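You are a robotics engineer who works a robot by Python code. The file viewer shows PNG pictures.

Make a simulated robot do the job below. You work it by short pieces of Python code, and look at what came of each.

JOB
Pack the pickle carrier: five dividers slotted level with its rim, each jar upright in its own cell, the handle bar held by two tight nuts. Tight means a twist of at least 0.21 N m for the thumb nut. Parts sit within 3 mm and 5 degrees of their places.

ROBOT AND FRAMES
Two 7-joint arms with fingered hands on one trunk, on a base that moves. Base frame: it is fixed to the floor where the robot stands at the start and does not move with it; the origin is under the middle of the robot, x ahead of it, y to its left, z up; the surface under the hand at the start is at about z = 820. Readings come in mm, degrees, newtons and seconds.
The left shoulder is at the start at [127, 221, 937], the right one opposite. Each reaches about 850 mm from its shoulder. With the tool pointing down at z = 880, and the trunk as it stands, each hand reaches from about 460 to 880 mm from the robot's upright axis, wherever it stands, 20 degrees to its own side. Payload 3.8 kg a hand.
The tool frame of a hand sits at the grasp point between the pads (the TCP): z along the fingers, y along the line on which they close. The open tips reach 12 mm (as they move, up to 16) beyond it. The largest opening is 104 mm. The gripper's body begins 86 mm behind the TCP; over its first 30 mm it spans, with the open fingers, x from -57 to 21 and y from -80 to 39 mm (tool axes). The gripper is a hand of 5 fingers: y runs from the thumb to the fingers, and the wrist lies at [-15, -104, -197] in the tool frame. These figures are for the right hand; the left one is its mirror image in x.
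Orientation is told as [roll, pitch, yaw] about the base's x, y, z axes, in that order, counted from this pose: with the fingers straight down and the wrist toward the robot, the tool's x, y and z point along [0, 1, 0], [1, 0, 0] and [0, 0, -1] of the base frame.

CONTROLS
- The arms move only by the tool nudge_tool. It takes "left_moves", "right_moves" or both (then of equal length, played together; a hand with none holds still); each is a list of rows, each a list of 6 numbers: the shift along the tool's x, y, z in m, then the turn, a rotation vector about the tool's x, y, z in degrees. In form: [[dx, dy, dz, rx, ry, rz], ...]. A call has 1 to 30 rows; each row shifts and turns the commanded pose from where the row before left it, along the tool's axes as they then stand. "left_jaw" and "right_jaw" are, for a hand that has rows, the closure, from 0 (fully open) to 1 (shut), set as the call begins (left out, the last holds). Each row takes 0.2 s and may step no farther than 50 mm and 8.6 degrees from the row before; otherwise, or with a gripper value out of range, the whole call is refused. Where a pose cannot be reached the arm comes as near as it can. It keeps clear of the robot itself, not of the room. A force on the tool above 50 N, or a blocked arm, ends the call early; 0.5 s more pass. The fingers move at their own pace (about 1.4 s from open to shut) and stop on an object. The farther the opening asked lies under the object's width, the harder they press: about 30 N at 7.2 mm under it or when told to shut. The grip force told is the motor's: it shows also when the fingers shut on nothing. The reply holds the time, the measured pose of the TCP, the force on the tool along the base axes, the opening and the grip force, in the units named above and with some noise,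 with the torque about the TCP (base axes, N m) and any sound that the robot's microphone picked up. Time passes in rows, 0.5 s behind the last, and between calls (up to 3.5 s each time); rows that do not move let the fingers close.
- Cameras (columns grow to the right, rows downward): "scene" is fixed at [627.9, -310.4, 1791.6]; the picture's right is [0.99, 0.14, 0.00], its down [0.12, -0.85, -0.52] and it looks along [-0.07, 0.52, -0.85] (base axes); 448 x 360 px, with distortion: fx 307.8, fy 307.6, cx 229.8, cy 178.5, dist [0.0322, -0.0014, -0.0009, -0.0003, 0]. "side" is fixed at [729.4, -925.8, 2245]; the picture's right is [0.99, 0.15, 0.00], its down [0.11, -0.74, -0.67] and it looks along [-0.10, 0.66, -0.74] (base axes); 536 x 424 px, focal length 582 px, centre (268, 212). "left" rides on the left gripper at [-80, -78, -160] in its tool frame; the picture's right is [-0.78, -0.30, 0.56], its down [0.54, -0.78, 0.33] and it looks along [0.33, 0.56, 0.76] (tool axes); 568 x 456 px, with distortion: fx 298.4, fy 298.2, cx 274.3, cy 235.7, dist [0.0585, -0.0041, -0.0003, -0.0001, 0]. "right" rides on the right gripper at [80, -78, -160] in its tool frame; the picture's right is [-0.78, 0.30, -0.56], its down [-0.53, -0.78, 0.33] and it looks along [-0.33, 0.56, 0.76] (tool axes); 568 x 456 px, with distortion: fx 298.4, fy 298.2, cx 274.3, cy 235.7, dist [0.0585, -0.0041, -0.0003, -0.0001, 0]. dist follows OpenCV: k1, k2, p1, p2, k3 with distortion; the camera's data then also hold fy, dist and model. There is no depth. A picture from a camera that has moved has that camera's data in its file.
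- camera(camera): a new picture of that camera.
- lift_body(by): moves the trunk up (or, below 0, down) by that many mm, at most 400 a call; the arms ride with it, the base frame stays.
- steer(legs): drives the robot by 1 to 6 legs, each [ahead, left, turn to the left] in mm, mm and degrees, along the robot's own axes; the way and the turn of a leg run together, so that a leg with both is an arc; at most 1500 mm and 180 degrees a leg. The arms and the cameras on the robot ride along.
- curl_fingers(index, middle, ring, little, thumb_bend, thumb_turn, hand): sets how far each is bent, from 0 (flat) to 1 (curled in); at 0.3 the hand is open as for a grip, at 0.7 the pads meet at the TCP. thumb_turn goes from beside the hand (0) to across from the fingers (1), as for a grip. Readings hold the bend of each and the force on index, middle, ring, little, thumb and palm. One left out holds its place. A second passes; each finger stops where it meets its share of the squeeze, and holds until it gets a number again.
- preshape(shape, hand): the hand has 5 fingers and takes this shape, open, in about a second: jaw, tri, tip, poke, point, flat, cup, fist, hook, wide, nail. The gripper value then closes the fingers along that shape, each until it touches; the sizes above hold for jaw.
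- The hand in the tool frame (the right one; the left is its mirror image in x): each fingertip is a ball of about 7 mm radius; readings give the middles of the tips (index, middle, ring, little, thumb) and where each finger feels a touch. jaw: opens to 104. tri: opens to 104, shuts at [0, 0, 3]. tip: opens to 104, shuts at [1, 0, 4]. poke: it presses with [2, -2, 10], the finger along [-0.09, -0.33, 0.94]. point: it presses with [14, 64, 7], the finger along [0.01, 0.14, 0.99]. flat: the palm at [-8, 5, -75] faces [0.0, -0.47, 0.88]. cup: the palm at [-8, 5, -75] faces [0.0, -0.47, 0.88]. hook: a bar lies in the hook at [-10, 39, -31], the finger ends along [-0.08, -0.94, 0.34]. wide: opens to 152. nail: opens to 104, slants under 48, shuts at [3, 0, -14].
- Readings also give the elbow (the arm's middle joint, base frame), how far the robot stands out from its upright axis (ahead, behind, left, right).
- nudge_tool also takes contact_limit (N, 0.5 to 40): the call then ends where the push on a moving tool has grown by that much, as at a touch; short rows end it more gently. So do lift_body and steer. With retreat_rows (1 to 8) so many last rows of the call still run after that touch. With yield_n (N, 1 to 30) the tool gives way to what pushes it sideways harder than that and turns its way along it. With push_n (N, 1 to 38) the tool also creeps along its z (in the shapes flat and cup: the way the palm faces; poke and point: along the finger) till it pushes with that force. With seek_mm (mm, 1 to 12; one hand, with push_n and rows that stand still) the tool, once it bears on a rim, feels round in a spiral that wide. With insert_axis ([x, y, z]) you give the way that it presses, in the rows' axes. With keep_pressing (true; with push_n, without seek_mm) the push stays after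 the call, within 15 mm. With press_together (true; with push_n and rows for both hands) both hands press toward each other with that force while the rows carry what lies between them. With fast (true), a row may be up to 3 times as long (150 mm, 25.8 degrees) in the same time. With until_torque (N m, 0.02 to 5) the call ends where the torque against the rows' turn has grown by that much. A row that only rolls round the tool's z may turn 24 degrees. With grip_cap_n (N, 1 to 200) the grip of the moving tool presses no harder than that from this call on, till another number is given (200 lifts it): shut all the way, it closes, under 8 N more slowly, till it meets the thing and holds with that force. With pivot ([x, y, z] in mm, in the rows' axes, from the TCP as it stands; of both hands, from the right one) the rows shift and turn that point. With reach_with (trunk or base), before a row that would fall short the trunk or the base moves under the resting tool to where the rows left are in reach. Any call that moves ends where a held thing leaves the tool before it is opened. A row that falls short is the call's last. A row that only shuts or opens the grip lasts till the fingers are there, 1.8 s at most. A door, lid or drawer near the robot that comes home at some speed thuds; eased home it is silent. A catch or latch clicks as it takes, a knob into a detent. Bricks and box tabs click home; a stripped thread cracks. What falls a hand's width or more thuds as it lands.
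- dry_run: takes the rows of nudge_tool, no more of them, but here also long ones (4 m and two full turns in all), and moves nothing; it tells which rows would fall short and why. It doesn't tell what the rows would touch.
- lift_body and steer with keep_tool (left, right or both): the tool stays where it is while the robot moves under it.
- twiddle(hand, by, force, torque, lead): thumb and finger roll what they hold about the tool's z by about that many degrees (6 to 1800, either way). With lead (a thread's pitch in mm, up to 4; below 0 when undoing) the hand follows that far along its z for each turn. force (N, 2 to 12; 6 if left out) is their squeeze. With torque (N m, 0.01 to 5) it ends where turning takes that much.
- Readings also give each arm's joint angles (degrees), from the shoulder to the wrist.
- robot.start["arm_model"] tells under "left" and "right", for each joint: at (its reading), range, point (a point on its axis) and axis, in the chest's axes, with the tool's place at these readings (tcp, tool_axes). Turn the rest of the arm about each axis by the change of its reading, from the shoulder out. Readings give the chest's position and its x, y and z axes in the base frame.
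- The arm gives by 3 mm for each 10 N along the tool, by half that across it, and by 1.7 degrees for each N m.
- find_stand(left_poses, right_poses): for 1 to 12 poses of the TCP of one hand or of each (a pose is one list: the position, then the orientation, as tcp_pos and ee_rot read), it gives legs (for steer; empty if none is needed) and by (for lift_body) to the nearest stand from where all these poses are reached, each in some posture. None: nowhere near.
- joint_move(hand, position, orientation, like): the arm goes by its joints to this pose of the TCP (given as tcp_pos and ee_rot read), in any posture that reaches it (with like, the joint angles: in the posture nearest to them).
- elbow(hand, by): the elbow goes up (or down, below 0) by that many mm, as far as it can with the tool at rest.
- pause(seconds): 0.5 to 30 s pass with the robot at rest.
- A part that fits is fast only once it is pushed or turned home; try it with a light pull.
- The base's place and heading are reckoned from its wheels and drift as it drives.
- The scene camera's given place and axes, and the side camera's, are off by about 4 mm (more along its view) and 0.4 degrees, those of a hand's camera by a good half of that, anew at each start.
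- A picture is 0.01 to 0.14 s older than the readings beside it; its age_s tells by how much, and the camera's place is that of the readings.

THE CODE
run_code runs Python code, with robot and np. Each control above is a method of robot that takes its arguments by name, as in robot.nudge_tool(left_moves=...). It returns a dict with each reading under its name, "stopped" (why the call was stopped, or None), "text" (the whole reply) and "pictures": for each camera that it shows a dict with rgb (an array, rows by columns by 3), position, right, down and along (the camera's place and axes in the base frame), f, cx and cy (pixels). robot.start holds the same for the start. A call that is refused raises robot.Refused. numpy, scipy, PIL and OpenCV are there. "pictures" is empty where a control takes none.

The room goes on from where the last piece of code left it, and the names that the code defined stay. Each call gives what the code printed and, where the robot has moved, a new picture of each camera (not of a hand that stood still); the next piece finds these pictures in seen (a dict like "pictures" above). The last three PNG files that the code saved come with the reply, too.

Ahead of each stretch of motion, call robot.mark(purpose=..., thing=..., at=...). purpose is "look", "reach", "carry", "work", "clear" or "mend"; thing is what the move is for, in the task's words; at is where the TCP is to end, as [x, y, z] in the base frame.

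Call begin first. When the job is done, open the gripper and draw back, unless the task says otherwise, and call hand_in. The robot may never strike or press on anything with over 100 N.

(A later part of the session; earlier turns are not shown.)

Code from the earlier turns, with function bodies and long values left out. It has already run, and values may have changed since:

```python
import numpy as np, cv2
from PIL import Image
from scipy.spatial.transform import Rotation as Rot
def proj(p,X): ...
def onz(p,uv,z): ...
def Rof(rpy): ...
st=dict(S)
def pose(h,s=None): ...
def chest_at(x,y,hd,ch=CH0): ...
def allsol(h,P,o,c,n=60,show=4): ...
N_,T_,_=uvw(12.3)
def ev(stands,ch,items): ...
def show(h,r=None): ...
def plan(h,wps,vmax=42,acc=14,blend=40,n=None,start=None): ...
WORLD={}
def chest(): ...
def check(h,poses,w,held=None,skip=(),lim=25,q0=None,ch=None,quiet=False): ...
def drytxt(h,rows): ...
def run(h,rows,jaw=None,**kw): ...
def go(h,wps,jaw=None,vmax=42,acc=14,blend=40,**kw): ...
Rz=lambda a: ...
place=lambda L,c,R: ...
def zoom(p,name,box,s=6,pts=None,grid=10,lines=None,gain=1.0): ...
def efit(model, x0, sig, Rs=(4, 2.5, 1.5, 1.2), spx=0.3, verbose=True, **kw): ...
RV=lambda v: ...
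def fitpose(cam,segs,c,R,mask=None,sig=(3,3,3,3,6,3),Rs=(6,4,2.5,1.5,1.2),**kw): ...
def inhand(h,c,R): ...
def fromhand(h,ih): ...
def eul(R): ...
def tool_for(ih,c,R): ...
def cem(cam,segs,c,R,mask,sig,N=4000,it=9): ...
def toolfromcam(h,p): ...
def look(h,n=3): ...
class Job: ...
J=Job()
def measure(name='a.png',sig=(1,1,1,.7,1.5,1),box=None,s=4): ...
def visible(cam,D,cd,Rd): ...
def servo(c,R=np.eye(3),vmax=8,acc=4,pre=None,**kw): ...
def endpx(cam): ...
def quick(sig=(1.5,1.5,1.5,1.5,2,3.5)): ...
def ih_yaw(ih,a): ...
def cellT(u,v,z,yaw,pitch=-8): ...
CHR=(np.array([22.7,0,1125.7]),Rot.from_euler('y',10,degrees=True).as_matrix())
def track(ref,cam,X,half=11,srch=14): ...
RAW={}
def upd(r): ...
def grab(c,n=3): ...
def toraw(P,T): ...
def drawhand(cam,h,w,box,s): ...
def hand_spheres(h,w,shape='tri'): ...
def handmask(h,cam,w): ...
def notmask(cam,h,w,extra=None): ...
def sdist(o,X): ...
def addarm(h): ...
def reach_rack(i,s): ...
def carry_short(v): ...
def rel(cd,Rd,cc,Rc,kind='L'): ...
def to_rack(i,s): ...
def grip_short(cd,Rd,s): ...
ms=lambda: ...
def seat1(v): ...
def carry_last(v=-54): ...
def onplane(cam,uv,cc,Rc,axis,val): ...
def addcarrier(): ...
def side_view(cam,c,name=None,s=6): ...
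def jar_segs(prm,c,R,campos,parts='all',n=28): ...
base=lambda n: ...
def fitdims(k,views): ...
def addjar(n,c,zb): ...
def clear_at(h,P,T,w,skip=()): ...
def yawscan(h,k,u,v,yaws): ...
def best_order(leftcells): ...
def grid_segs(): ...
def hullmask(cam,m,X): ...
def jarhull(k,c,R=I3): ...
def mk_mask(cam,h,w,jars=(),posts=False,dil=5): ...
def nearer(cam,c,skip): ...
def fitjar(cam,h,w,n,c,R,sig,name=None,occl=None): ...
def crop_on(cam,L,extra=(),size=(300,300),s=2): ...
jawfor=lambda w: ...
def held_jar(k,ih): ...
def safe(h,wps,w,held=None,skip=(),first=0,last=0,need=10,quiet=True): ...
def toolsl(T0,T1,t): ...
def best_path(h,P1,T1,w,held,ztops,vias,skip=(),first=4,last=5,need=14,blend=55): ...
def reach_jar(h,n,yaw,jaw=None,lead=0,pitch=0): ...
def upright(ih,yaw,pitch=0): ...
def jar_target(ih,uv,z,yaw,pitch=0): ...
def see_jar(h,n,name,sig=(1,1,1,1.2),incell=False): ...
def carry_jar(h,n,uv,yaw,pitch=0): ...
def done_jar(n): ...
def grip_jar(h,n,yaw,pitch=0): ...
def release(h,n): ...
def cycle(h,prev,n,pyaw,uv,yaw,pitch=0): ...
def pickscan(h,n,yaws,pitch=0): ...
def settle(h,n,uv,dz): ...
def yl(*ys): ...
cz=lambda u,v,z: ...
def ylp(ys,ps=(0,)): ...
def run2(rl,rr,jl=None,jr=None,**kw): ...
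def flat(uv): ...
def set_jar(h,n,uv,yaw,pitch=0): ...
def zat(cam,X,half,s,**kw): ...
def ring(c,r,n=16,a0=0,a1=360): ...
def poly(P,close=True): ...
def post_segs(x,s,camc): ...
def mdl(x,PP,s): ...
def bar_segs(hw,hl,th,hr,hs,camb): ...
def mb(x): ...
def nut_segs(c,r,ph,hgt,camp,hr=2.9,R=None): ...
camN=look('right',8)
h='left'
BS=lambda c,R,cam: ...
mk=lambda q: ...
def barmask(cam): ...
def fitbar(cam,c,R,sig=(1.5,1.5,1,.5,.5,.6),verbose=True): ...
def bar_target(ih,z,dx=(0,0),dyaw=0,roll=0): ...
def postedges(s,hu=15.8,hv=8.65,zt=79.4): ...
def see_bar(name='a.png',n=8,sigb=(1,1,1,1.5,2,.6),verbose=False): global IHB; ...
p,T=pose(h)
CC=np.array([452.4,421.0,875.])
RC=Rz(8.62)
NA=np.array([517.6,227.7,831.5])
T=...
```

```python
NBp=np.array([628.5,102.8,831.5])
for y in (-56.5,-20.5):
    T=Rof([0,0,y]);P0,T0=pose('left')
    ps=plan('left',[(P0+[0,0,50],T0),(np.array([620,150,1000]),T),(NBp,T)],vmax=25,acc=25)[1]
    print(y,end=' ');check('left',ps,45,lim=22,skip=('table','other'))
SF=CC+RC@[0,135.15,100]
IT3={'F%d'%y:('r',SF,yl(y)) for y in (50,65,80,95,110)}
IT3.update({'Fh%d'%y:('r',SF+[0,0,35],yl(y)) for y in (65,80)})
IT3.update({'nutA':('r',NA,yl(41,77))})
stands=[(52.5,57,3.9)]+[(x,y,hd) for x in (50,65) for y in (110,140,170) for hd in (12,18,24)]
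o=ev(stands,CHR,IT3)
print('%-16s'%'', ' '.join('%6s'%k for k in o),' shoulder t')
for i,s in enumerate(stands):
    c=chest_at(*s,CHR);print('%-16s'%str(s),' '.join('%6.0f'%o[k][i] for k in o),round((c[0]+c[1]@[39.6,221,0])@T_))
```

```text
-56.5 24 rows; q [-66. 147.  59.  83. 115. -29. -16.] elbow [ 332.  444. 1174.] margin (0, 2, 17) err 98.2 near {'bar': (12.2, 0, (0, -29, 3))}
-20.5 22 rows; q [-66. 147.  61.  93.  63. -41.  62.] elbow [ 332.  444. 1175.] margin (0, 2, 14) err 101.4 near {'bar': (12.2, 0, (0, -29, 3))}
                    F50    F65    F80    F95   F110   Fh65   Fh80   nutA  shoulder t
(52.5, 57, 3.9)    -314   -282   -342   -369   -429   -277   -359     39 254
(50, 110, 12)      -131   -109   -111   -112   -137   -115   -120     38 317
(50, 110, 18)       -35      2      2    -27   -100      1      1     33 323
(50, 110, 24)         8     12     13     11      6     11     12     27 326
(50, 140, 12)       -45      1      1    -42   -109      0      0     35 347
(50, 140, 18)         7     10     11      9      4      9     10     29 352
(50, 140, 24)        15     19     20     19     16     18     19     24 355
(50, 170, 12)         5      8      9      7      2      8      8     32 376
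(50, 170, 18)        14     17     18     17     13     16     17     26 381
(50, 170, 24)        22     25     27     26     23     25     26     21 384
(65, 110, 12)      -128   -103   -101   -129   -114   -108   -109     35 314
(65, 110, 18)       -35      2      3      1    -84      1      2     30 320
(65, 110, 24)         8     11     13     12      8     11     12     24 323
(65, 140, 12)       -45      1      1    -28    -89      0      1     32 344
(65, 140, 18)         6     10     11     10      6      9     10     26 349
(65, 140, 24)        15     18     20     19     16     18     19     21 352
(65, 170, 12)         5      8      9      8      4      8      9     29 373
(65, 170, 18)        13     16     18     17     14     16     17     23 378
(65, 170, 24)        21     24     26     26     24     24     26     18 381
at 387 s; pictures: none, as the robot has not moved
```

```python
P0,T0=pose('left')
for y in (-20.5,-56.5):
    T=Rof([0,0,y])
    rows=plan('left',[(P0+[0,0,55],T0),(np.array([600,250,1020]),T),(NBp+[0,0,40],T)],vmax=40,acc=14)[0]
    print(y,len(rows),robot.dry_run(left_moves=rows)['text'][:700])
    allsol('left',NBp,[0,0,y],chest(),show=3)
for y in (-40,-20,0): print('far',y);allsol('left',SF,[0,0,y],chest(),show=3)
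print('here');allsol('left',P0+[0,0,55],T0,chest(),show=4)
```

```text
-20.5 15 every row is in reach
left fingertips at the last pose, as now bent (base frame): [[642.0, 87.0, 868.0], [648.0, 103.0, 869.0], [628.0, 128.0, 935.0], [637.0, 137.0, 942.0], [609.0, 107.0, 869.0]]
    [ 88  28 -91  91  53 -57  48] 51 [ 345  419 1069]
    [  99   27 -104   91 -121   49 -126] 43 [ 353  414 1113]
-56.5 18 every row is in reach
left fingertips at the last pose, as now bent (base frame): [[631.0, 81.0, 868.0], [645.0, 91.0, 869.0], [644.0, 123.0, 935.0], [656.0, 125.0, 942.0], [616.0, 117.0, 869.0]]
    [ 88  29 -89  80  88 -47 -11] 52 [ 344  421 1070]
    [  56   13  -39   80 -128   75  157] 15 [307 354 940]
    [ 113   21 -126   80  -57   27  159] 13 [ 358  392 1171]
far -40
    [ 97 101 -80 100 118 -71 -47] 44 [  40  578 1131]
    [ 74 103 -61 100 -56  67 130] 42 [  38  576 1154]
    [-21  75  49 100 -75  83 137] 32 [  56  574 1066]
far -20
    [-19  68  52 110  91 -81 -20] 34 [  41  565 1038]
    [ 70 109 -59 110 115 -55 -26] 34 [  12  568 1173]
    [ 40 120 -42 110 -45  43 142] 27 [  24  547 1247]
far 0
    [-18  64  52 118  76 -81   3] 26 [  35  559 1022]
    [ 67 113 -57 118  99 -49   5] 26 [  -1  561 1188]
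    [143 -11 116 118  95  68  71] 12 [ 309  275 1317]
here
    [  -7   82   38  132 -106   82 -139] 12 [  82  580 1094]
    [  50  102  -26  132  -97   66 -136] 12 [  55  575 1179]
    [  98   95  -70  132 -102   75 -137] 12 [  68  581 1134]
    [ -2  81  33 132  73 -84  41] 12 [  85  580 1088]
at 387 s; pictures: scene, side
```

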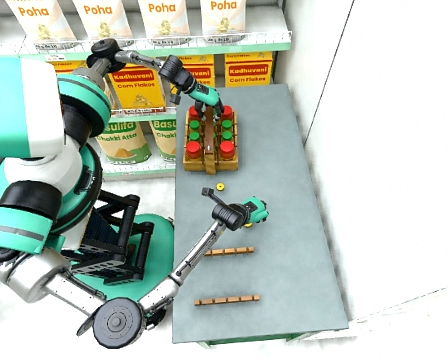

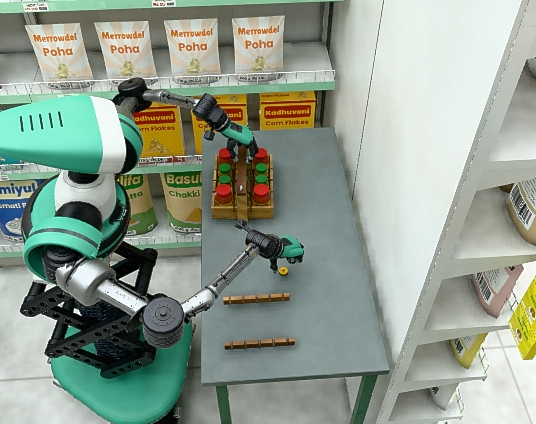

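```python
robot.mark(purpose='clear',thing='handle bar',at=[500,440,1030])
run('left',[[0]*6],jaw=jawfor(42));look('left',1);print(st['left_grip_force'],st['left_grip_width'])
P0,T0=pose('left');rl,ps=plan('left',[(P0+[0,0,45],T0,25),(np.array([500,440,1030.]),Rof([0,0,-15]))],vmax=22,acc=8);print(drytxt('left',rl))
r=run('left',rl);show('left');addarm('left')
for y in (41.2,77.2): print(y,clear_at('right',NA,Rof([0,0,y]),44,skip=('table',)))
robot.mark(purpose='reach',thing='thumb nut',at=NA.round().tolist())
r=upd(robot.preshape(shape='tip',hand='right'));look('right',1);print(RAW['right_fingertips'],RAW['right_bend'])
h='right';Tn=Rof([0,0,41.2]);p,T=pose(h)
rr,ps=plan(h,[(NA+[0,0,34],Tn)],vmax=26,acc=8);print(len(rr),drytxt(h,rr))
b,q=check(h,ps[:3],104,lim=30);b2,q=check(h,ps[3:],66,lim=30)
if min([v[0] for v in b2.values()]+[30])>6:
    r=run(h,rr,jaw=jawfor(42));show(h);print(RAW['right_fingertips'],RAW['right_bend'])
cam=look(h,6);zoom(cam,'a.png',(170,200,370,400),5)
```

```text
0.1 43.0
every row is in reach
left pos [499.0, 439.7, 1029.1] rot [-0.3, 0.2, -15.1] F [-0.2, 0.1, 0.6] M [0.0, -0.01, 0.03] w 43.0 gf 0.0 ff [0.0, 0.0, 0.0, 0.0, 0.0, 0.0]
   q [-9.8, 92.2, 36.3, 115.3, 94.1, -67.8, 8.8] elbow [98.7, 581.8, 1142.3] stopped None
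41.2 (np.float64(33.18601573931984), 'post-1')
77.2 (np.float64(18.279598445970844), 'post-1')
[[1.1, 57.7, 3.8], [-7.9, -4.3, -45.1], [-24.8, -7.8, -55.8], [-36.9, -7.9, -61.6], [0.1, -58.5, 1.9]] [0.31, 0.92, 0.95, 0.96, 0.32, 0.98]
10 every row is in reach
3 rows; q [ 89.  29. -86.  92.  67. -54.  22.] elbow [ 392. -250. 1076.] margin (52, 4, 2) err 0.0 near {}
7 rows; q [ 89.  15. -89.  99.  51. -65.  53.] elbow [ 407. -179. 1070.] margin (38, 2, 6) err 0.0 near {}
right pos [517.5, 228.2, 866.5] rot [0.1, -0.2, 41.3] F [-1.0, 0.0, -0.7] M [0.01, -0.01, 0.01] w 41.8 gf 0.0 ff [0.0, 0.0, 0.0, 0.0, 0.1, 0.0]
   q [88.1, 15.2, -88.4, 99.1, 50.1, -65.7, 52.7] elbow [405.9, -178.8, 1071.1] stopped None
[[0.0, 28.6, 4.4], [-9.3, -4.2, -47.5], [-24.6, -6.7, -55.1], [-35.4, -8.3, -62.2], [0.2, -29.4, 2.8]] [0.53, 0.93, 0.95, 0.96, 0.54, 1.0]
at 394 s; pictures: scene, right, left, side, a.png
```

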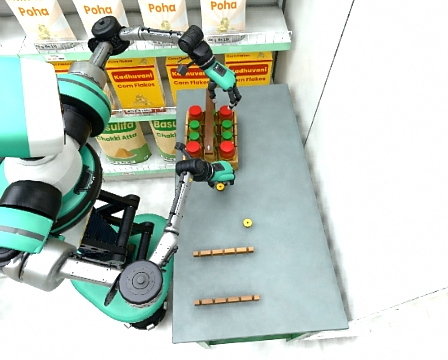

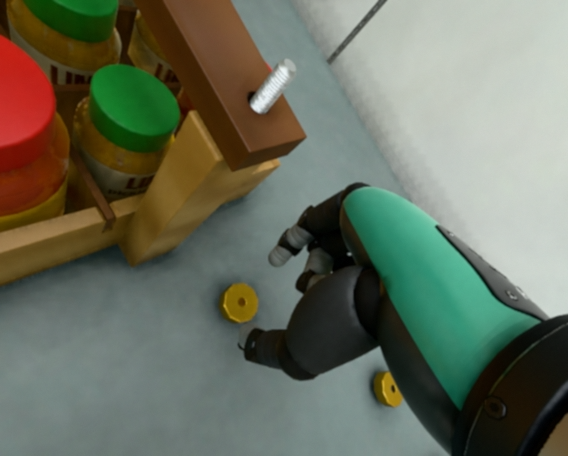

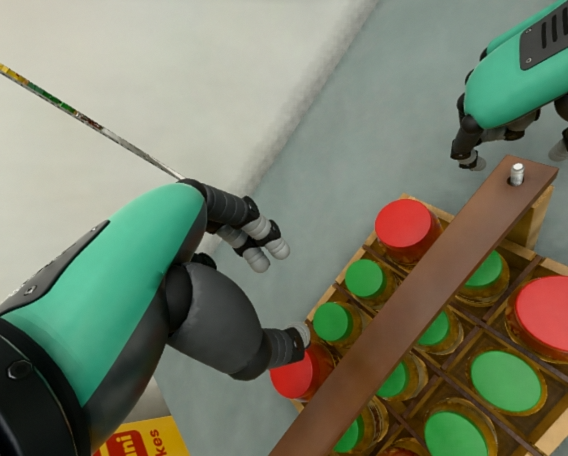

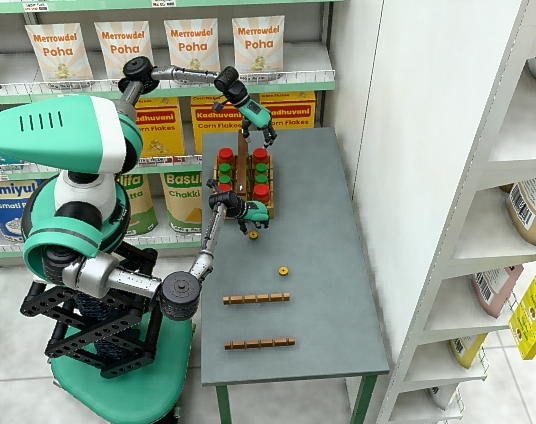

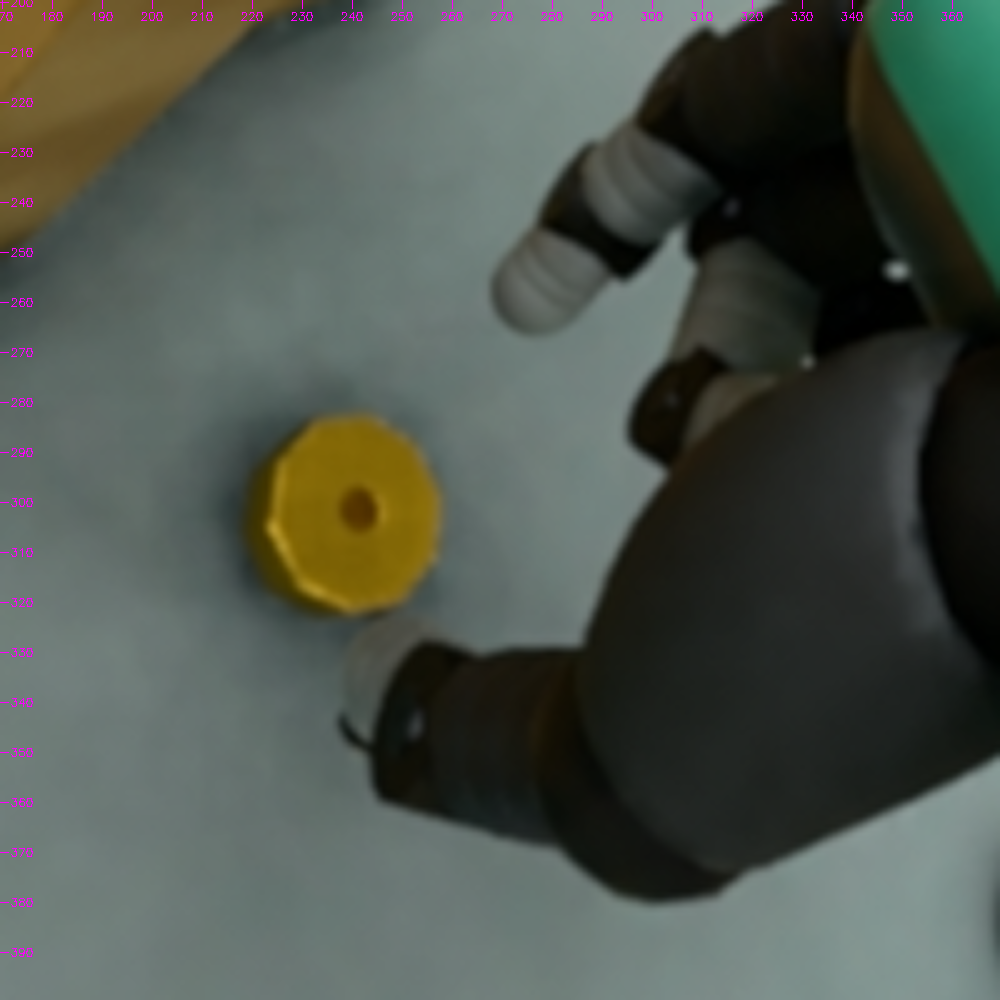

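```python
NR=14.03
def nut_local(hgt,cb,r=NR,hr=3.0):
    t=np.radians(36*np.arange(10));P=np.c_[r*np.cos(t),r*np.sin(t),np.zeros(10)];S=[poly(P),ring([0,0,0],hr*1.04,7)]
    for a,b in poly(P):
        m=(a+b)/2
        if (cb-m)@m/np.linalg.norm(m)>.15*np.linalg.norm(cb): S.append(np.array([[a-[0,0,hgt],b-[0,0,hgt]]]))
    return np.vstack(S)
def fitnut(cam,c,R,sig,mk=None,hgt=10,verbose=True):
    mk=mk or (lambda q:True)
    D=nut_local(hgt,R.T@(cam['position']-c))
    c,R=cem(cam,D,c,R,mk,list(sig),N=3000,it=9)
    D=nut_local(hgt,R.T@(cam['position']-c))
    c,R=fitpose(cam,D,c,R,mk,sig=(2,2,min(sig[2],2),max(sig[3],.01),max(sig[4],.01),5),Rs=(1.5,1.2,1.),test=None,trim=.6,verbose=verbose)
    return c,R,place(D,c,R)
cn,Rn_,L=fitnut(cam,np.array([517.6,227.7,830]),Rz(23.2),(2,2,1,.01,.01,8));print(cn,eul(Rn_),inhand(h,cn,Rn_)[0])
cbv=Rn_.T@(cam['position']-cn)
x=efit(lambda x:[(cam,place(nut_local(x[3],cbv,x[4]),x[:3],Rz(x[5])))],[*cn,10,14,eul(Rn_)[2]],[2,2,.3,3,1,5],Rs=(2,1.5,1.2),test=None,trim=.8)
im1=zat(cam,cn,30,10,lines=L,gain=1.5)
im2=zat(camN,cn,30,10,gain=1.5);im3=zat(cam,NBp,30,10,gain=1.5)
Image.fromarray(np.hstack([im1,im2,im3])).save('a.png')
for hg in (9,11):
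    c_=np.array([517.6,227.7,829.5]);c_,R_,_=fitnut(camN,c_,Rz(23.2),(2,2,1,.01,.01,6),hgt=hg,verbose=False);cb_=R_.T@(camN['position']-c_)
    x=efit(lambda x:[(camN,place(nut_local(x[3],cb_,x[4]),x[:3],Rz(x[5])))],[*c_,hg,14,eul(R_)[2]],[2,2,.3,3,1,5],Rs=(2,1.5,1.2),test=None,trim=.8)
```

```text
n [73] mad px 0.26 x [-0.73  0.35  1.58 -0.   -0.    0.55] sd [0.3  0.16 0.6  0.01 0.01 1.16]
[515.04 227.77 833.48] [ 0.   -0.   23.86] [ 1.6  -2.28 32.45]
n [70] mad px 0.18 x [514.96 227.78 833.49   8.48  14.17  23.67] sd [0.18 0.05 0.3  0.24 0.05 0.97]
n [82] mad px 0.18 x [516.11 226.92 832.39   8.9   14.06  24.59] sd [0.06 0.21 0.3  0.14 0.05 0.81]
n [84] mad px 0.22 x [516.04 226.35 833.27   8.92  14.03  25.2 ] sd [0.06 0.21 0.3  0.14 0.05 0.8 ]
at 394 s; pictures: a.png
```

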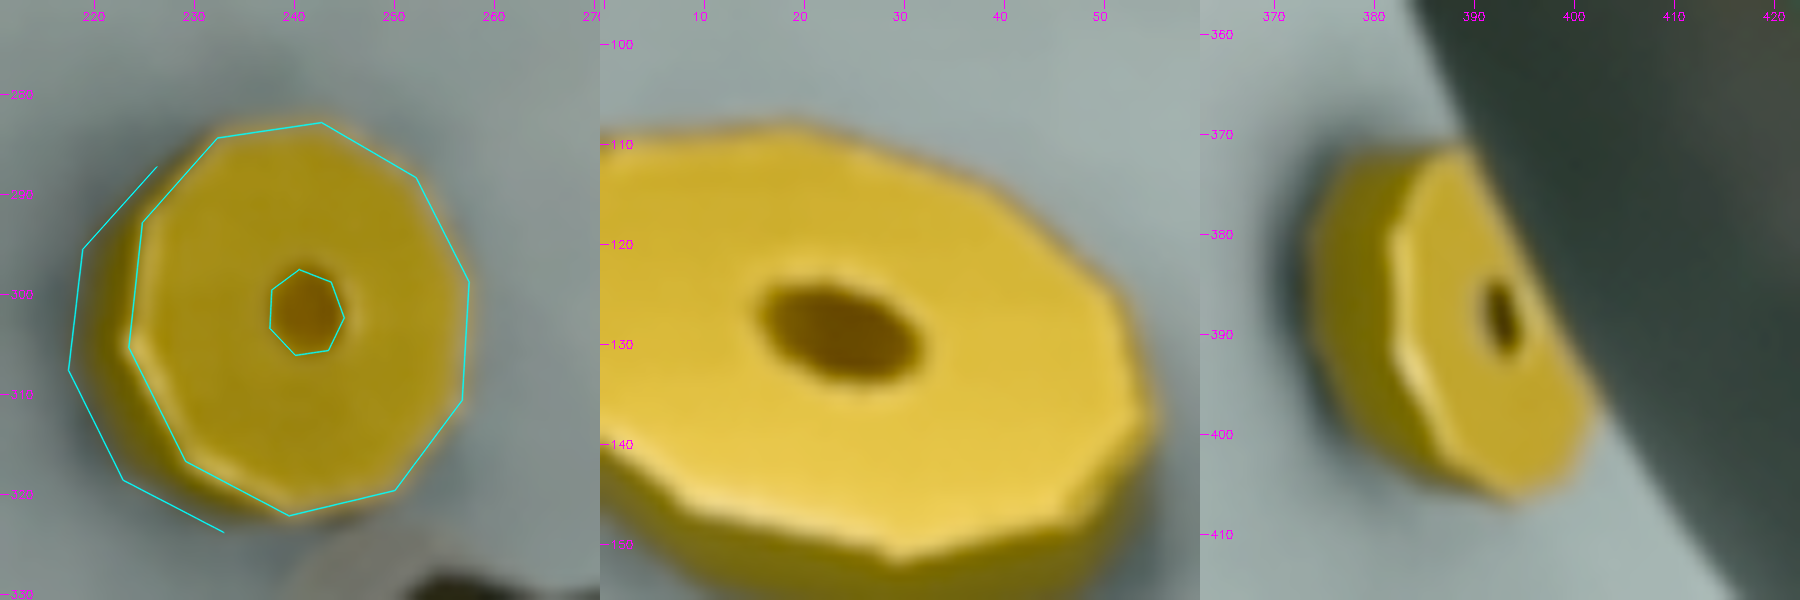

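```python
def holec(cam,uv,rad=7):
    x0,y0=int(round(uv[0]))-rad-4,int(round(uv[1]))-rad;im=cam['rgb'][y0:y0+2*rad+1,max(x0,0):x0+2*rad+9,1].astype(float)
    hi=np.percentile(im,75);lo=im.min();w=np.clip((hi*.85+lo*.15-im)/(hi-lo),0,.6);yy,xx=np.mgrid[:im.shape[0],:im.shape[1]]
    return np.array([(w*xx).sum()/w.sum()+max(x0,0),(w*yy).sum()/w.sum()+y0])
def tri2(obs):
    A=np.zeros((3,3));b=np.zeros(3)
    for c,uv in obs:
        d=np.ravel(onz(c,np.array(uv,float),800.))-c['position'];d/=np.linalg.norm(d);M=np.eye(3)-np.outer(d,d);A+=M;b+=M@c['position']
    X=np.linalg.solve(A,b);return X,[np.round(proj(c,X)[0]-uv,2) for c,uv in obs]
print(tri2([(cam,(241.2,301.7)),(camN,(23.8,129.0))]))
print(tri2([(cam,(392.8,388.3)),(camN,(237.8,301.8))]))
for z in (828,830,832): print(z,onz(cam,np.array([241.2,301.7]),z))
```

```text
(array([516.3 , 227.78, 831.58]), [array([ 0.05, -0.09]), array([-0.06,  0.03])])
(array([628.35, 102.18, 830.6 ]), [array([0.03, 0.01]), array([ 0.03, -0.04])])
828 [518.27 227.59 828.  ]
830 [517.14 227.68 830.  ]
832 [516.   227.77 832.  ]
at 394 s; pictures: none, as the robot has not moved
```

```python
cn=np.array([516.4,227.8,831.3]);Tn=Rof([0,0,24.2+18]);G=np.array([cn[0],cn[1],828.5])+Tn@[0,0.3,0]
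r=go(h,[(G+[0,0,18],Tn,8),(G,Tn)],vmax=5,acc=4,contact_limit=2.5);show(h)
cam=look(h,6);print(RAW['right_fingertips'])
def tipmask(cam,h,dil=3):
    P,T=toolfromcam(h,cam);m=np.zeros((456,568),np.uint8);ft=np.array(RAW[h+'_fingertips']);sx=1 if h=='right' else -1
    for X,r_ in ((ft[4],7.3),(ft[4]+[0,-3,-8],8.5),(ft[4]+[0,-6,-16],10),(ft[4]+[0,-9,-28],11)):
        Xw=P+T@X;q=proj(cam,Xw)[0];rad=r_*300/np.linalg.norm(Xw-cam['position']);cv2.circle(m,(int(q[0]),int(q[1])),int(rad+dil),1,-1)
    return lambda q:m[int(round(q[1])),int(round(q[0]))]==0
cn,Rn_,L=fitnut(cam,cn,Rz(24.2),(1.5,1.5,.5,.01,.01,4),tipmask(cam,h),hgt=9);print(cn,eul(Rn_),inhand(h,cn,Rn_)[0])
Image.fromarray(zat(cam,cn,55,8,lines=L,gain=1.5)).save('a.png')
```

```text
STOPPED stopped in row 9 (right hand): the force on the tool changed by as much as was asked; the commanded pose now lies on the row's line, as far along as the tool got
right pos [517.5, 227.6, 832.4] rot [0.1, -0.3, 41.7] F [0.2, -0.3, 0.9] M [0.02, 0.03, 0.03] w 41.6 gf 0.0 ff [0.6, 0.1, 0.1, 0.0, 0.7, 0.0]
   q [85.9, 15.0, -91.3, 97.7, 47.1, -62.3, 53.6] elbow [404.5, -177.5, 1052.5] stopped stopped in row 9 (right hand): the force on the tool changed by as much as was asked; the commanded pose now lies on the row's line, as far along as the tool got
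[[-0.2, 27.8, 4.5], [-9.3, -4.2, -47.5], [-24.6, -6.7, -55.1], [-35.4, -8.3, -62.2], [0.2, -29.4, 2.8]]
n [84] mad px 0.19 x [-2.75  1.69  5.12 -0.   -0.   -4.03] sd [0.2  0.13 0.35 0.01 0.01 0.79]
[512.71 229.32 837.57] [ 0.    0.   21.98] [ 2.33 -2.91 -5.13]
at 397 s; pictures: scene, right, side, a.png
```

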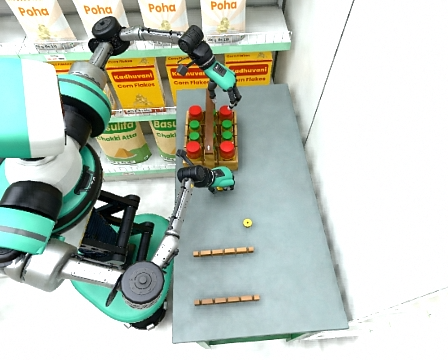

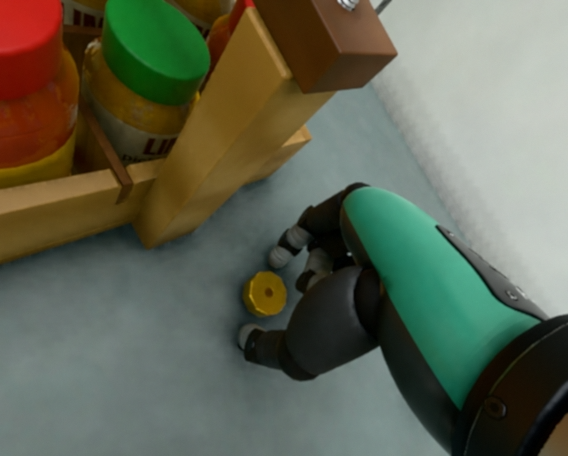

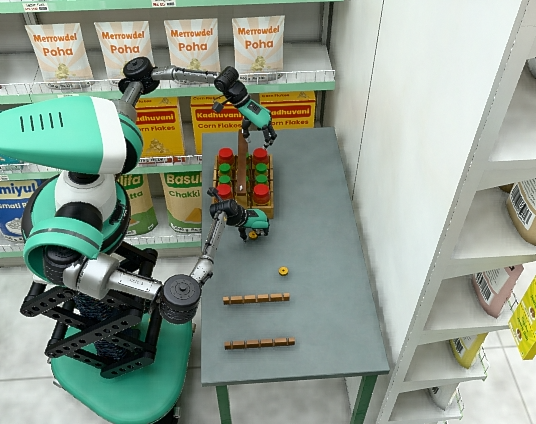

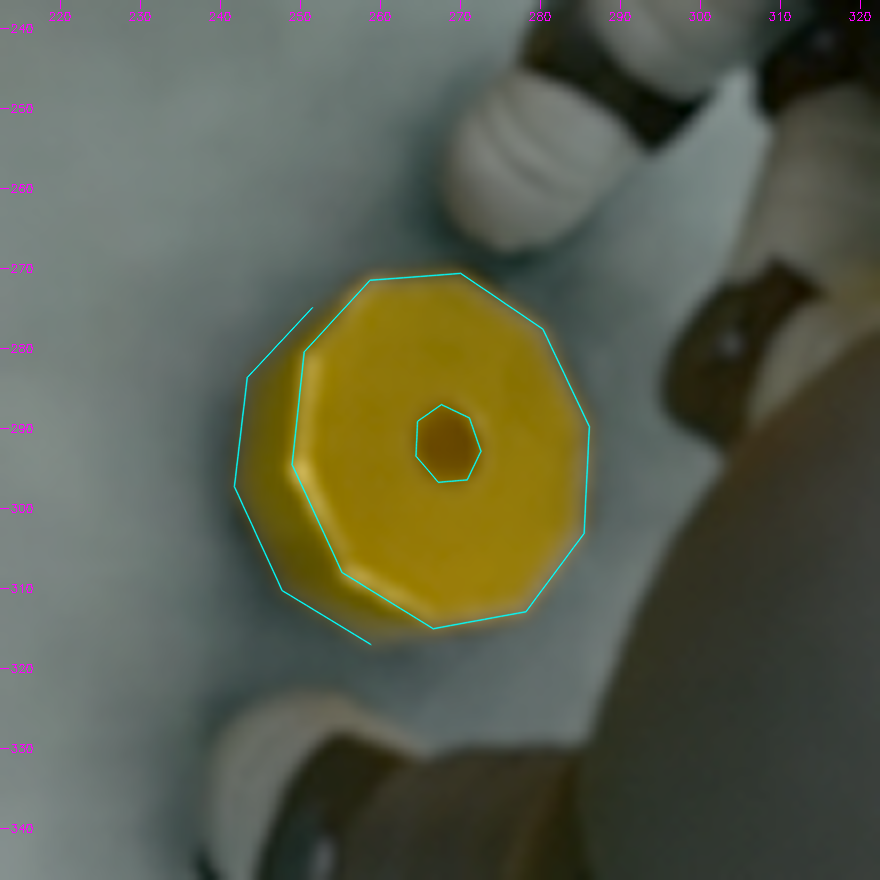

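```python
P,T=pose(h);print(T.T@(np.ravel(onz(cam,np.array([268.6,292.]),831.3))-P));camG0=cam
r=run(h,[[0]*6],jaw=1.0,grip_cap_n=9);show(h);print(RAW['right_fingertips'],RAW.get('right_touch'))
cam=look(h,6);Image.fromarray(zat(cam,pose(h)[0],55,8,gain=1.5)).save('a.png');camG1=cam
```

```text
[-0.93  0.26  1.14]
right pos [517.5, 227.7, 832.7] rot [0.1, -0.3, 41.7] F [-0.2, -0.5, 1.3] M [0.02, 0.01, -0.02] w 27.6 gf 0.0 ff [0.8, 0.0, 0.0, 0.0, 1.1, 0.1]
   q [86.0, 15.0, -91.3, 97.7, 47.1, -62.3, 53.5] elbow [406.1, -181.5, 1053.8] stopped None
[[0.2, 21.2, 4.4], [-9.3, -4.2, -47.5], [-24.6, -6.7, -55.1], [-35.4, -8.3, -62.2], [-0.3, -22.5, 2.6]] [[2.7, 23.2, 12.8], None, None, None, [4.3, -26.0, 12.4]]
at 398 s; pictures: scene, right, side, a.png
```

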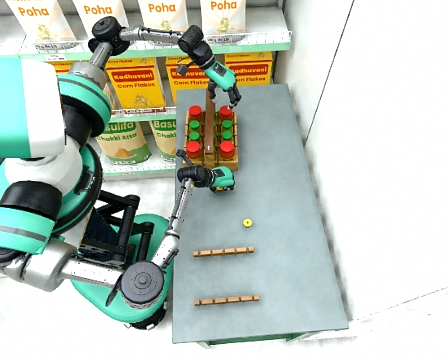

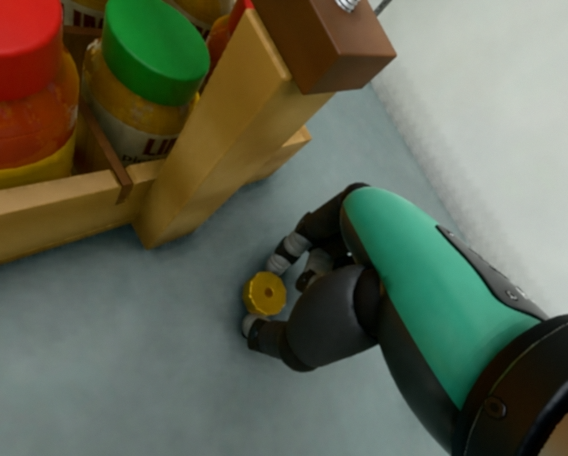

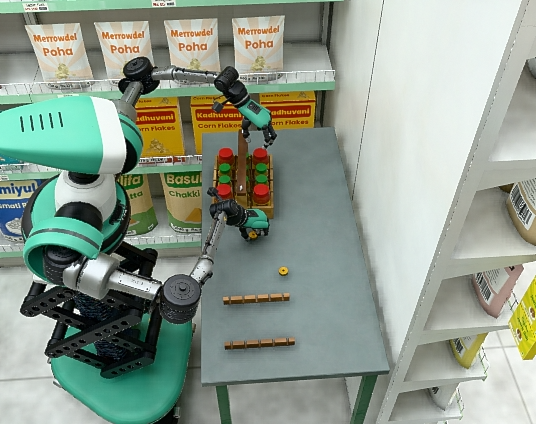

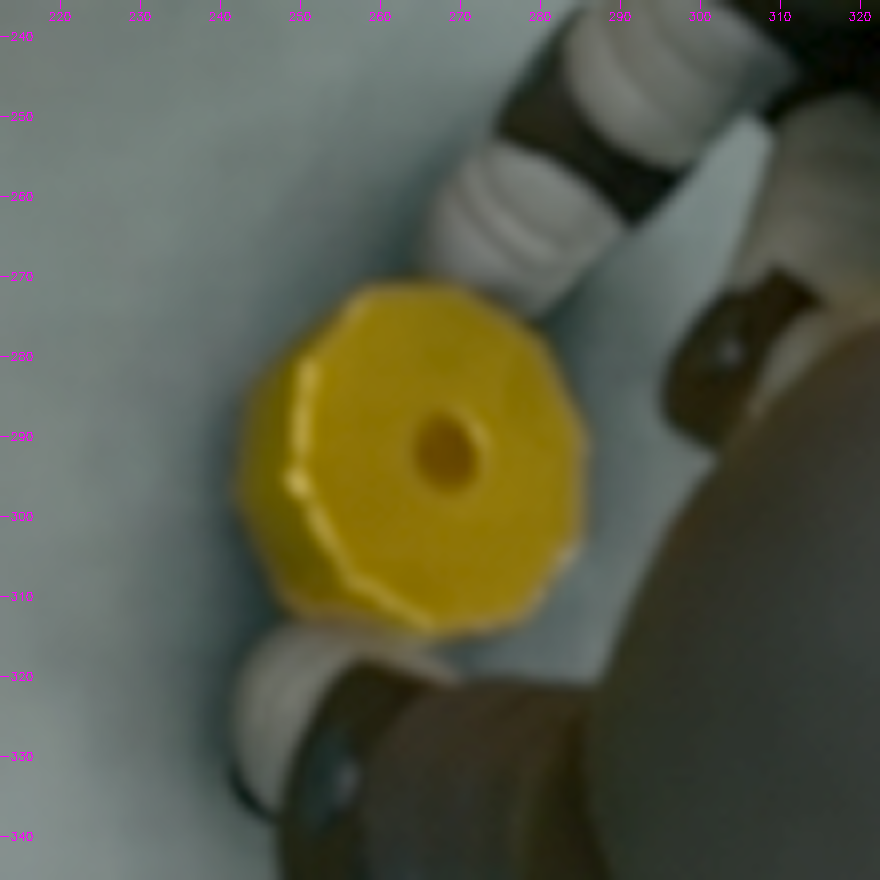

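```python
r=upd(robot.pause(seconds=0.6));show(h);print(RAW['right_fingertips'],RAW.get('right_touch'))
cam=look(h,6);Image.fromarray(zat(cam,pose(h)[0],55,8,gain=1.5)).save('a.png');camG1=cam
```

```text
right pos [517.8, 227.8, 832.4] rot [0.1, -0.4, 41.7] F [0.1, 1.2, 1.1] M [0.01, 0.02, -0.02] w 22.7 gf 9.4 ff [8.2, 0.0, 0.1, 0.0, 8.2, 0.0]
   q [85.9, 15.0, -91.3, 97.7, 47.0, -62.3, 53.6] elbow [403.8, -179.6, 1053.5] stopped None
[[0.4, 17.4, 4.8], [-8.8, -4.1, -48.6], [-25.3, -7.2, -57.2], [-36.0, -7.7, -64.0], [0.4, -19.8, 3.2]] [[0.2, 13.3, 5.2], None, None, None, [1.8, -14.4, 4.0]]
at 398 s; pictures: scene, right, side, a.png
```

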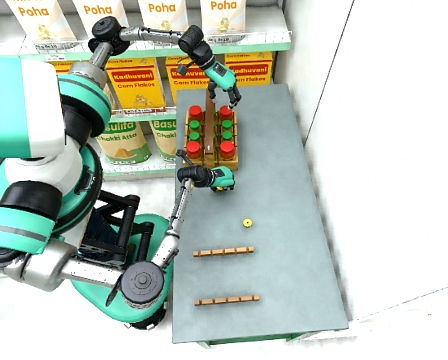

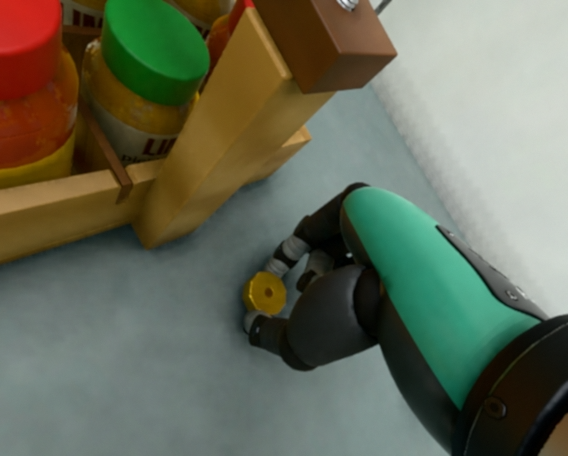

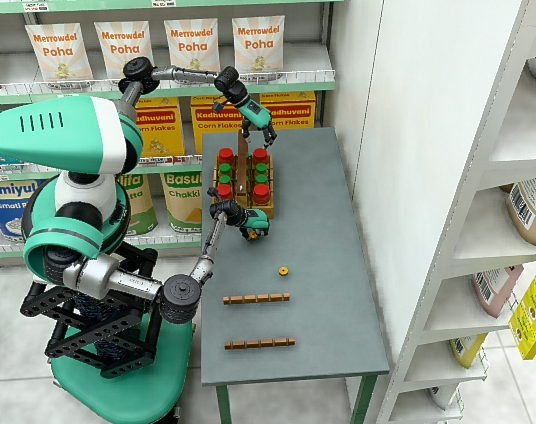

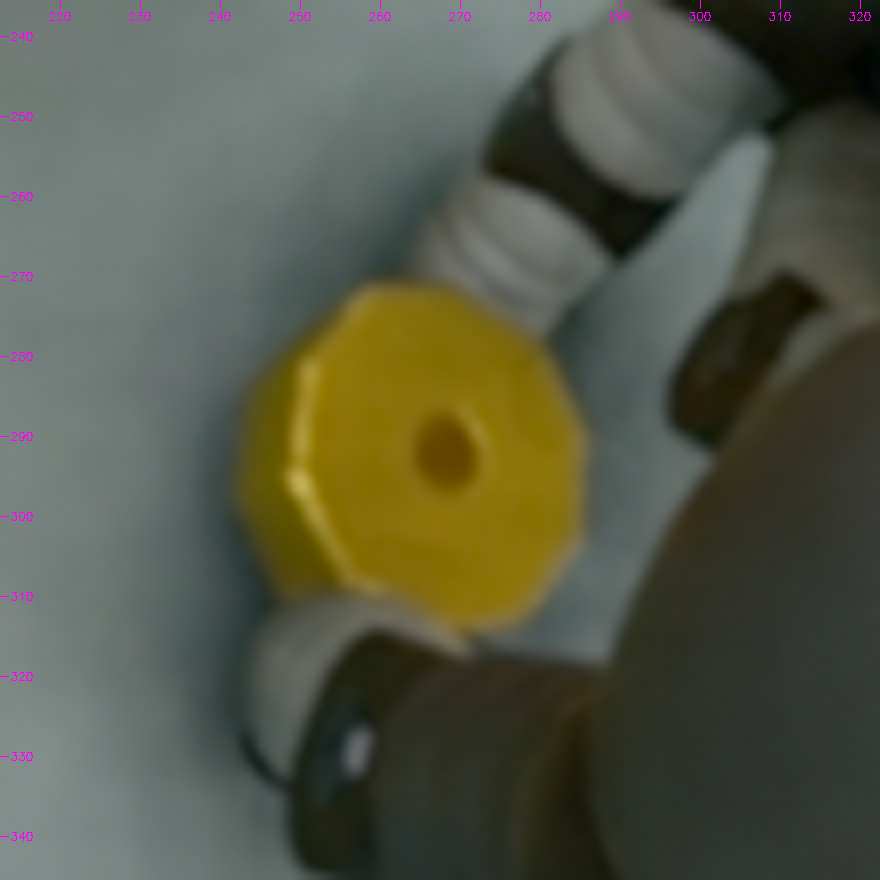

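```python
P,T=toolfromcam(h,camG0);c0=np.ravel(onz(camG0,np.array([268.6,292.]),P[2]-.8));cbv=Rz(23).T@(camG0['position']-c0)
x=efit(lambda x:[(camG0,place(nut_local(x[3],cbv,x[4],x[6]),x[:3],Rz(x[5])))],[*c0,9,14.5,23,3],[2,2,.02,3,1,5,.5],Rs=(2,1.5,1.2),test=None,trim=.8)
NR,NH,NHR=x[4],x[3],x[6]
def fitnut(cam,c,R,sig,mk=None,verbose=False):
    mk=mk or (lambda q:True);D=nut_local(NH,R.T@(cam['position']-c),NR,NHR)
    c1,R1=cem(cam,D,c,R,mk,list(sig),N=3000,it=9)
    f=lambda x:[(cam,place(D,c+R@x[:3],R@RV(x[3:])),mk)]
    x1=np.r_[R.T@(c1-c),Rot.from_matrix(R.T@R1).as_rotvec(degrees=True)]
    x1[2]=0 if sig[2]<.2 else x1[2]
    x=efit(f,x1,sig,Rs=(1.5,1.2,1.),test=None,trim=.6,verbose=verbose);c,R=c+R@x[:3],R@RV(x[3:])
    return c,R,place(D,c,R)
cn,Rn_,L=fitnut(camG1,x[:3],Rz(x[5]),(1,1,.1,1,1,3),tipmask(camG1,h));IHN=inhand(h,cn,Rn_);print(IHN[0],eul(Rn_))
robot.mark(purpose='carry',thing='thumb nut',at=(CC+RC@[0,-135,118]).round().tolist())
p,T=pose(h);r=go(h,[(p+[3,-4,28],T)],vmax=8,acc=3);show(h);print(RAW['right_fingertips'],RAW.get('right_touch'))
cam=look(h,6);c,R=fromhand(h,IHN);cn,Rn_,L2=fitnut(cam,c,R,(1,1,.5,4,4,3),tipmask(cam,h));print(inhand(h,cn,Rn_)[0],eul(Rn_))
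Image.fromarray(np.hstack([zoom(camG1,None,(228,250,308,330),9,lines=L,gain=1.5),zoom(cam,None,(228,250,308,330),9,lines=L2,gain=1.5)])).save('a.png')
```

```text
n [80] mad px 0.16 x [516.78 229.02 831.64   8.82  14.64  22.51   3.2 ] sd [0.05 0.04 0.02 0.16 0.04 0.79 0.11]
[-0.51 -0.29  0.83] [-0.14  0.43 22.55]
right pos [520.4, 223.5, 859.5] rot [-0.0, -0.3, 41.7] F [0.7, 0.7, -0.9] M [-0.01, 0.03, 0.04] w 22.5 gf 9.0 ff [8.7, 0.0, 0.1, 0.0, 8.6, 0.0]
   q [88.0, 16.0, -88.9, 99.2, 50.2, -64.5, 52.0] elbow [406.4, -181.5, 1064.2] stopped None
[[0.4, 17.4, 4.8], [-8.1, -1.5, -58.4], [-24.8, -4.1, -64.7], [-37.0, -5.7, -69.7], [0.4, -19.8, 3.2]] [[-0.4, 13.4, 4.9], None, None, None, [-0.3, -13.1, 3.9]]
[-1.56  0.96  2.81] [-0.64  0.77 22.52]
at 400 s; pictures: scene, right, side, a.png
```

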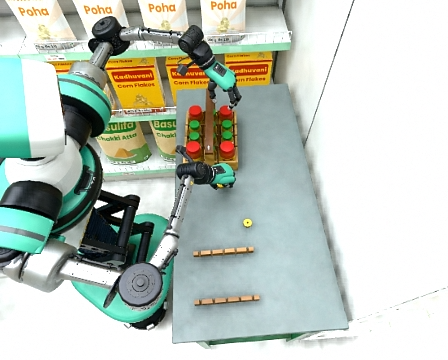

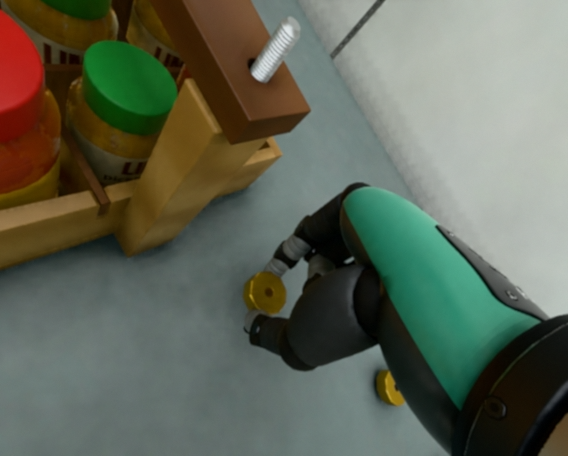

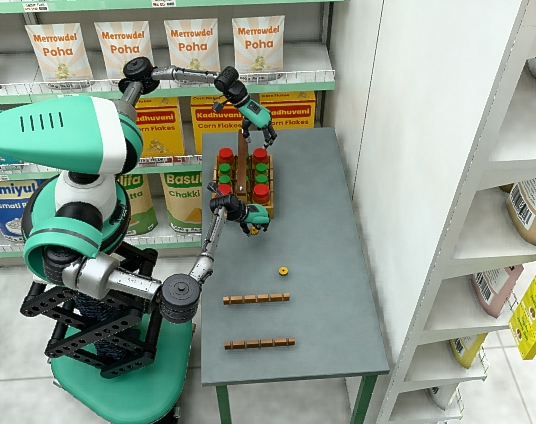

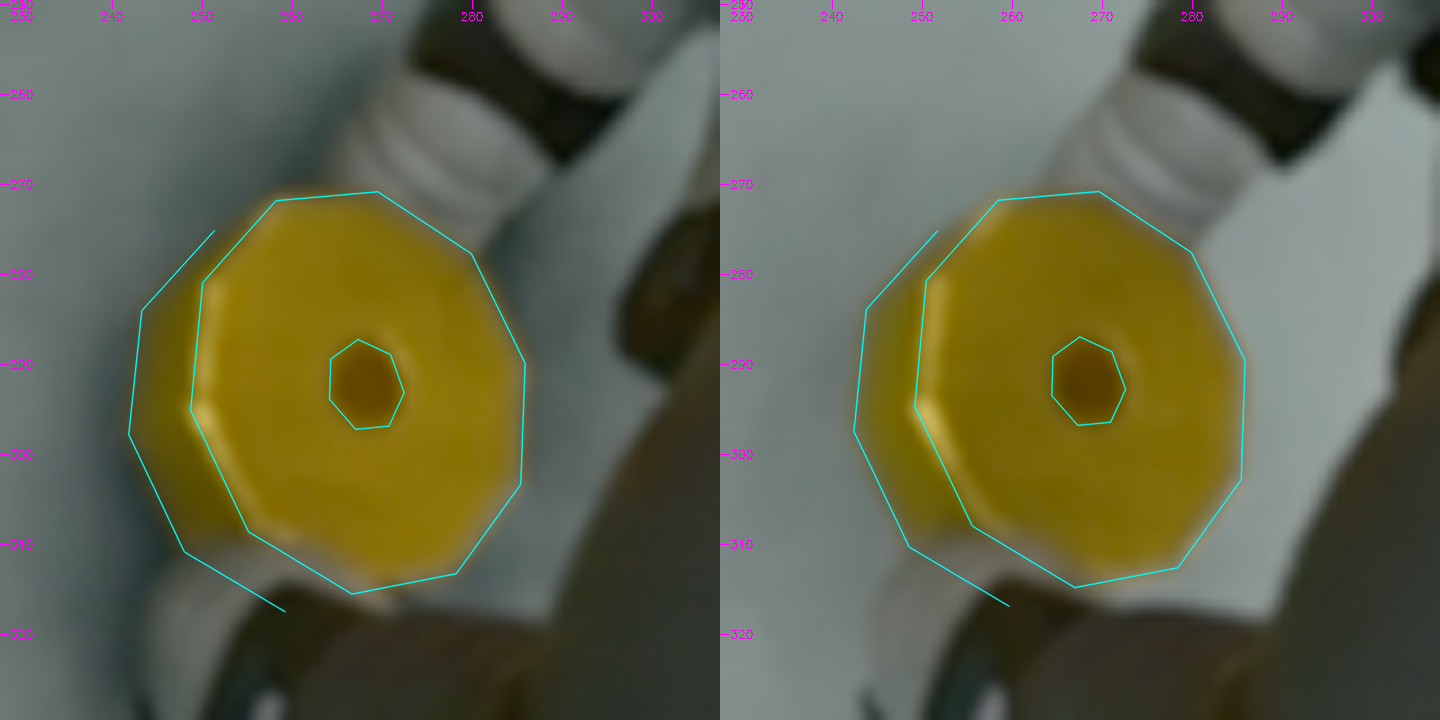

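```python
camS=cam;IHN=(np.array([-.55,-.05,.8]),IHN[1])
SN=CC+RC@[0,-135.15,107.7];print(SN)
a=proj(camS,SN-[0,0,8])[0];zoom(camS,'b.png',(int(a[0])-40,max(int(a[1])-40,0),int(a[0])+40,max(int(a[1])-40,0)+80),10,pts=[SN])
T1=Rof([0,0,41.5]);P1=SN+[0,0,12+12]-T1@IHN[0];p,T=pose(h)
wps=[(np.array([p[0]-3,p[1]+3,1000]),T1,35),(P1+[6,-9,7],T1,10),(P1,T1)]
rows,ps=plan(h,wps,vmax=22,acc=5);print(len(rows),drytxt(h,rows))
held=np.array([[a*10,b*10,7,6] for a,b in ((1,0),(-1,0),(0,1),(0,-1),(0,0))]);b,q=check(h,plan(h,wps,vmax=6,acc=6)[1],27,held,lim=40)
if min(v[0] for v in b.values())>5:
    r=run(h,rows);show(h)
cam=look(h,8);camL=look('left',8)
Image.fromarray(np.hstack([zat(cam,SN,55,7,pts=[SN],gain=1.3),zat(camL,SN,55,7,pts=[SN],gain=1.3)])).save('a.png')
```

```text
[472.66 287.38 982.7 ]
14 every row is in reach
36 rows; q [110.   4. -86.  94.  70. -73.  58.] elbow [ 408. -121. 1178.] margin (27, 2, 35) err 0.0 near {'post-1': (37.2, 0, (2, 15, -90)), 'table': (30.2, 0, (0, -10, 7)), 'bar': (28.3, 35, (10, 0, 7)), 'stud-1': (11.5, 35, (0, 0, 7))}
right pos [473.0, 286.7, 1008.6] rot [0.3, 0.2, 41.8] F [-0.4, -0.1, -0.8] M [0.0, -0.02, 0.03] w 22.5 gf 9.1 ff [8.5, 0.0, 0.0, 0.0, 8.6, 0.0]
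   q [101.6, 2.8, -78.7, 94.6, 63.3, -79.1, 54.5] elbow [411.2, -115.3, 1140.3] stopped None
at 403 s; pictures: scene, right, side, b.png, a.png
```

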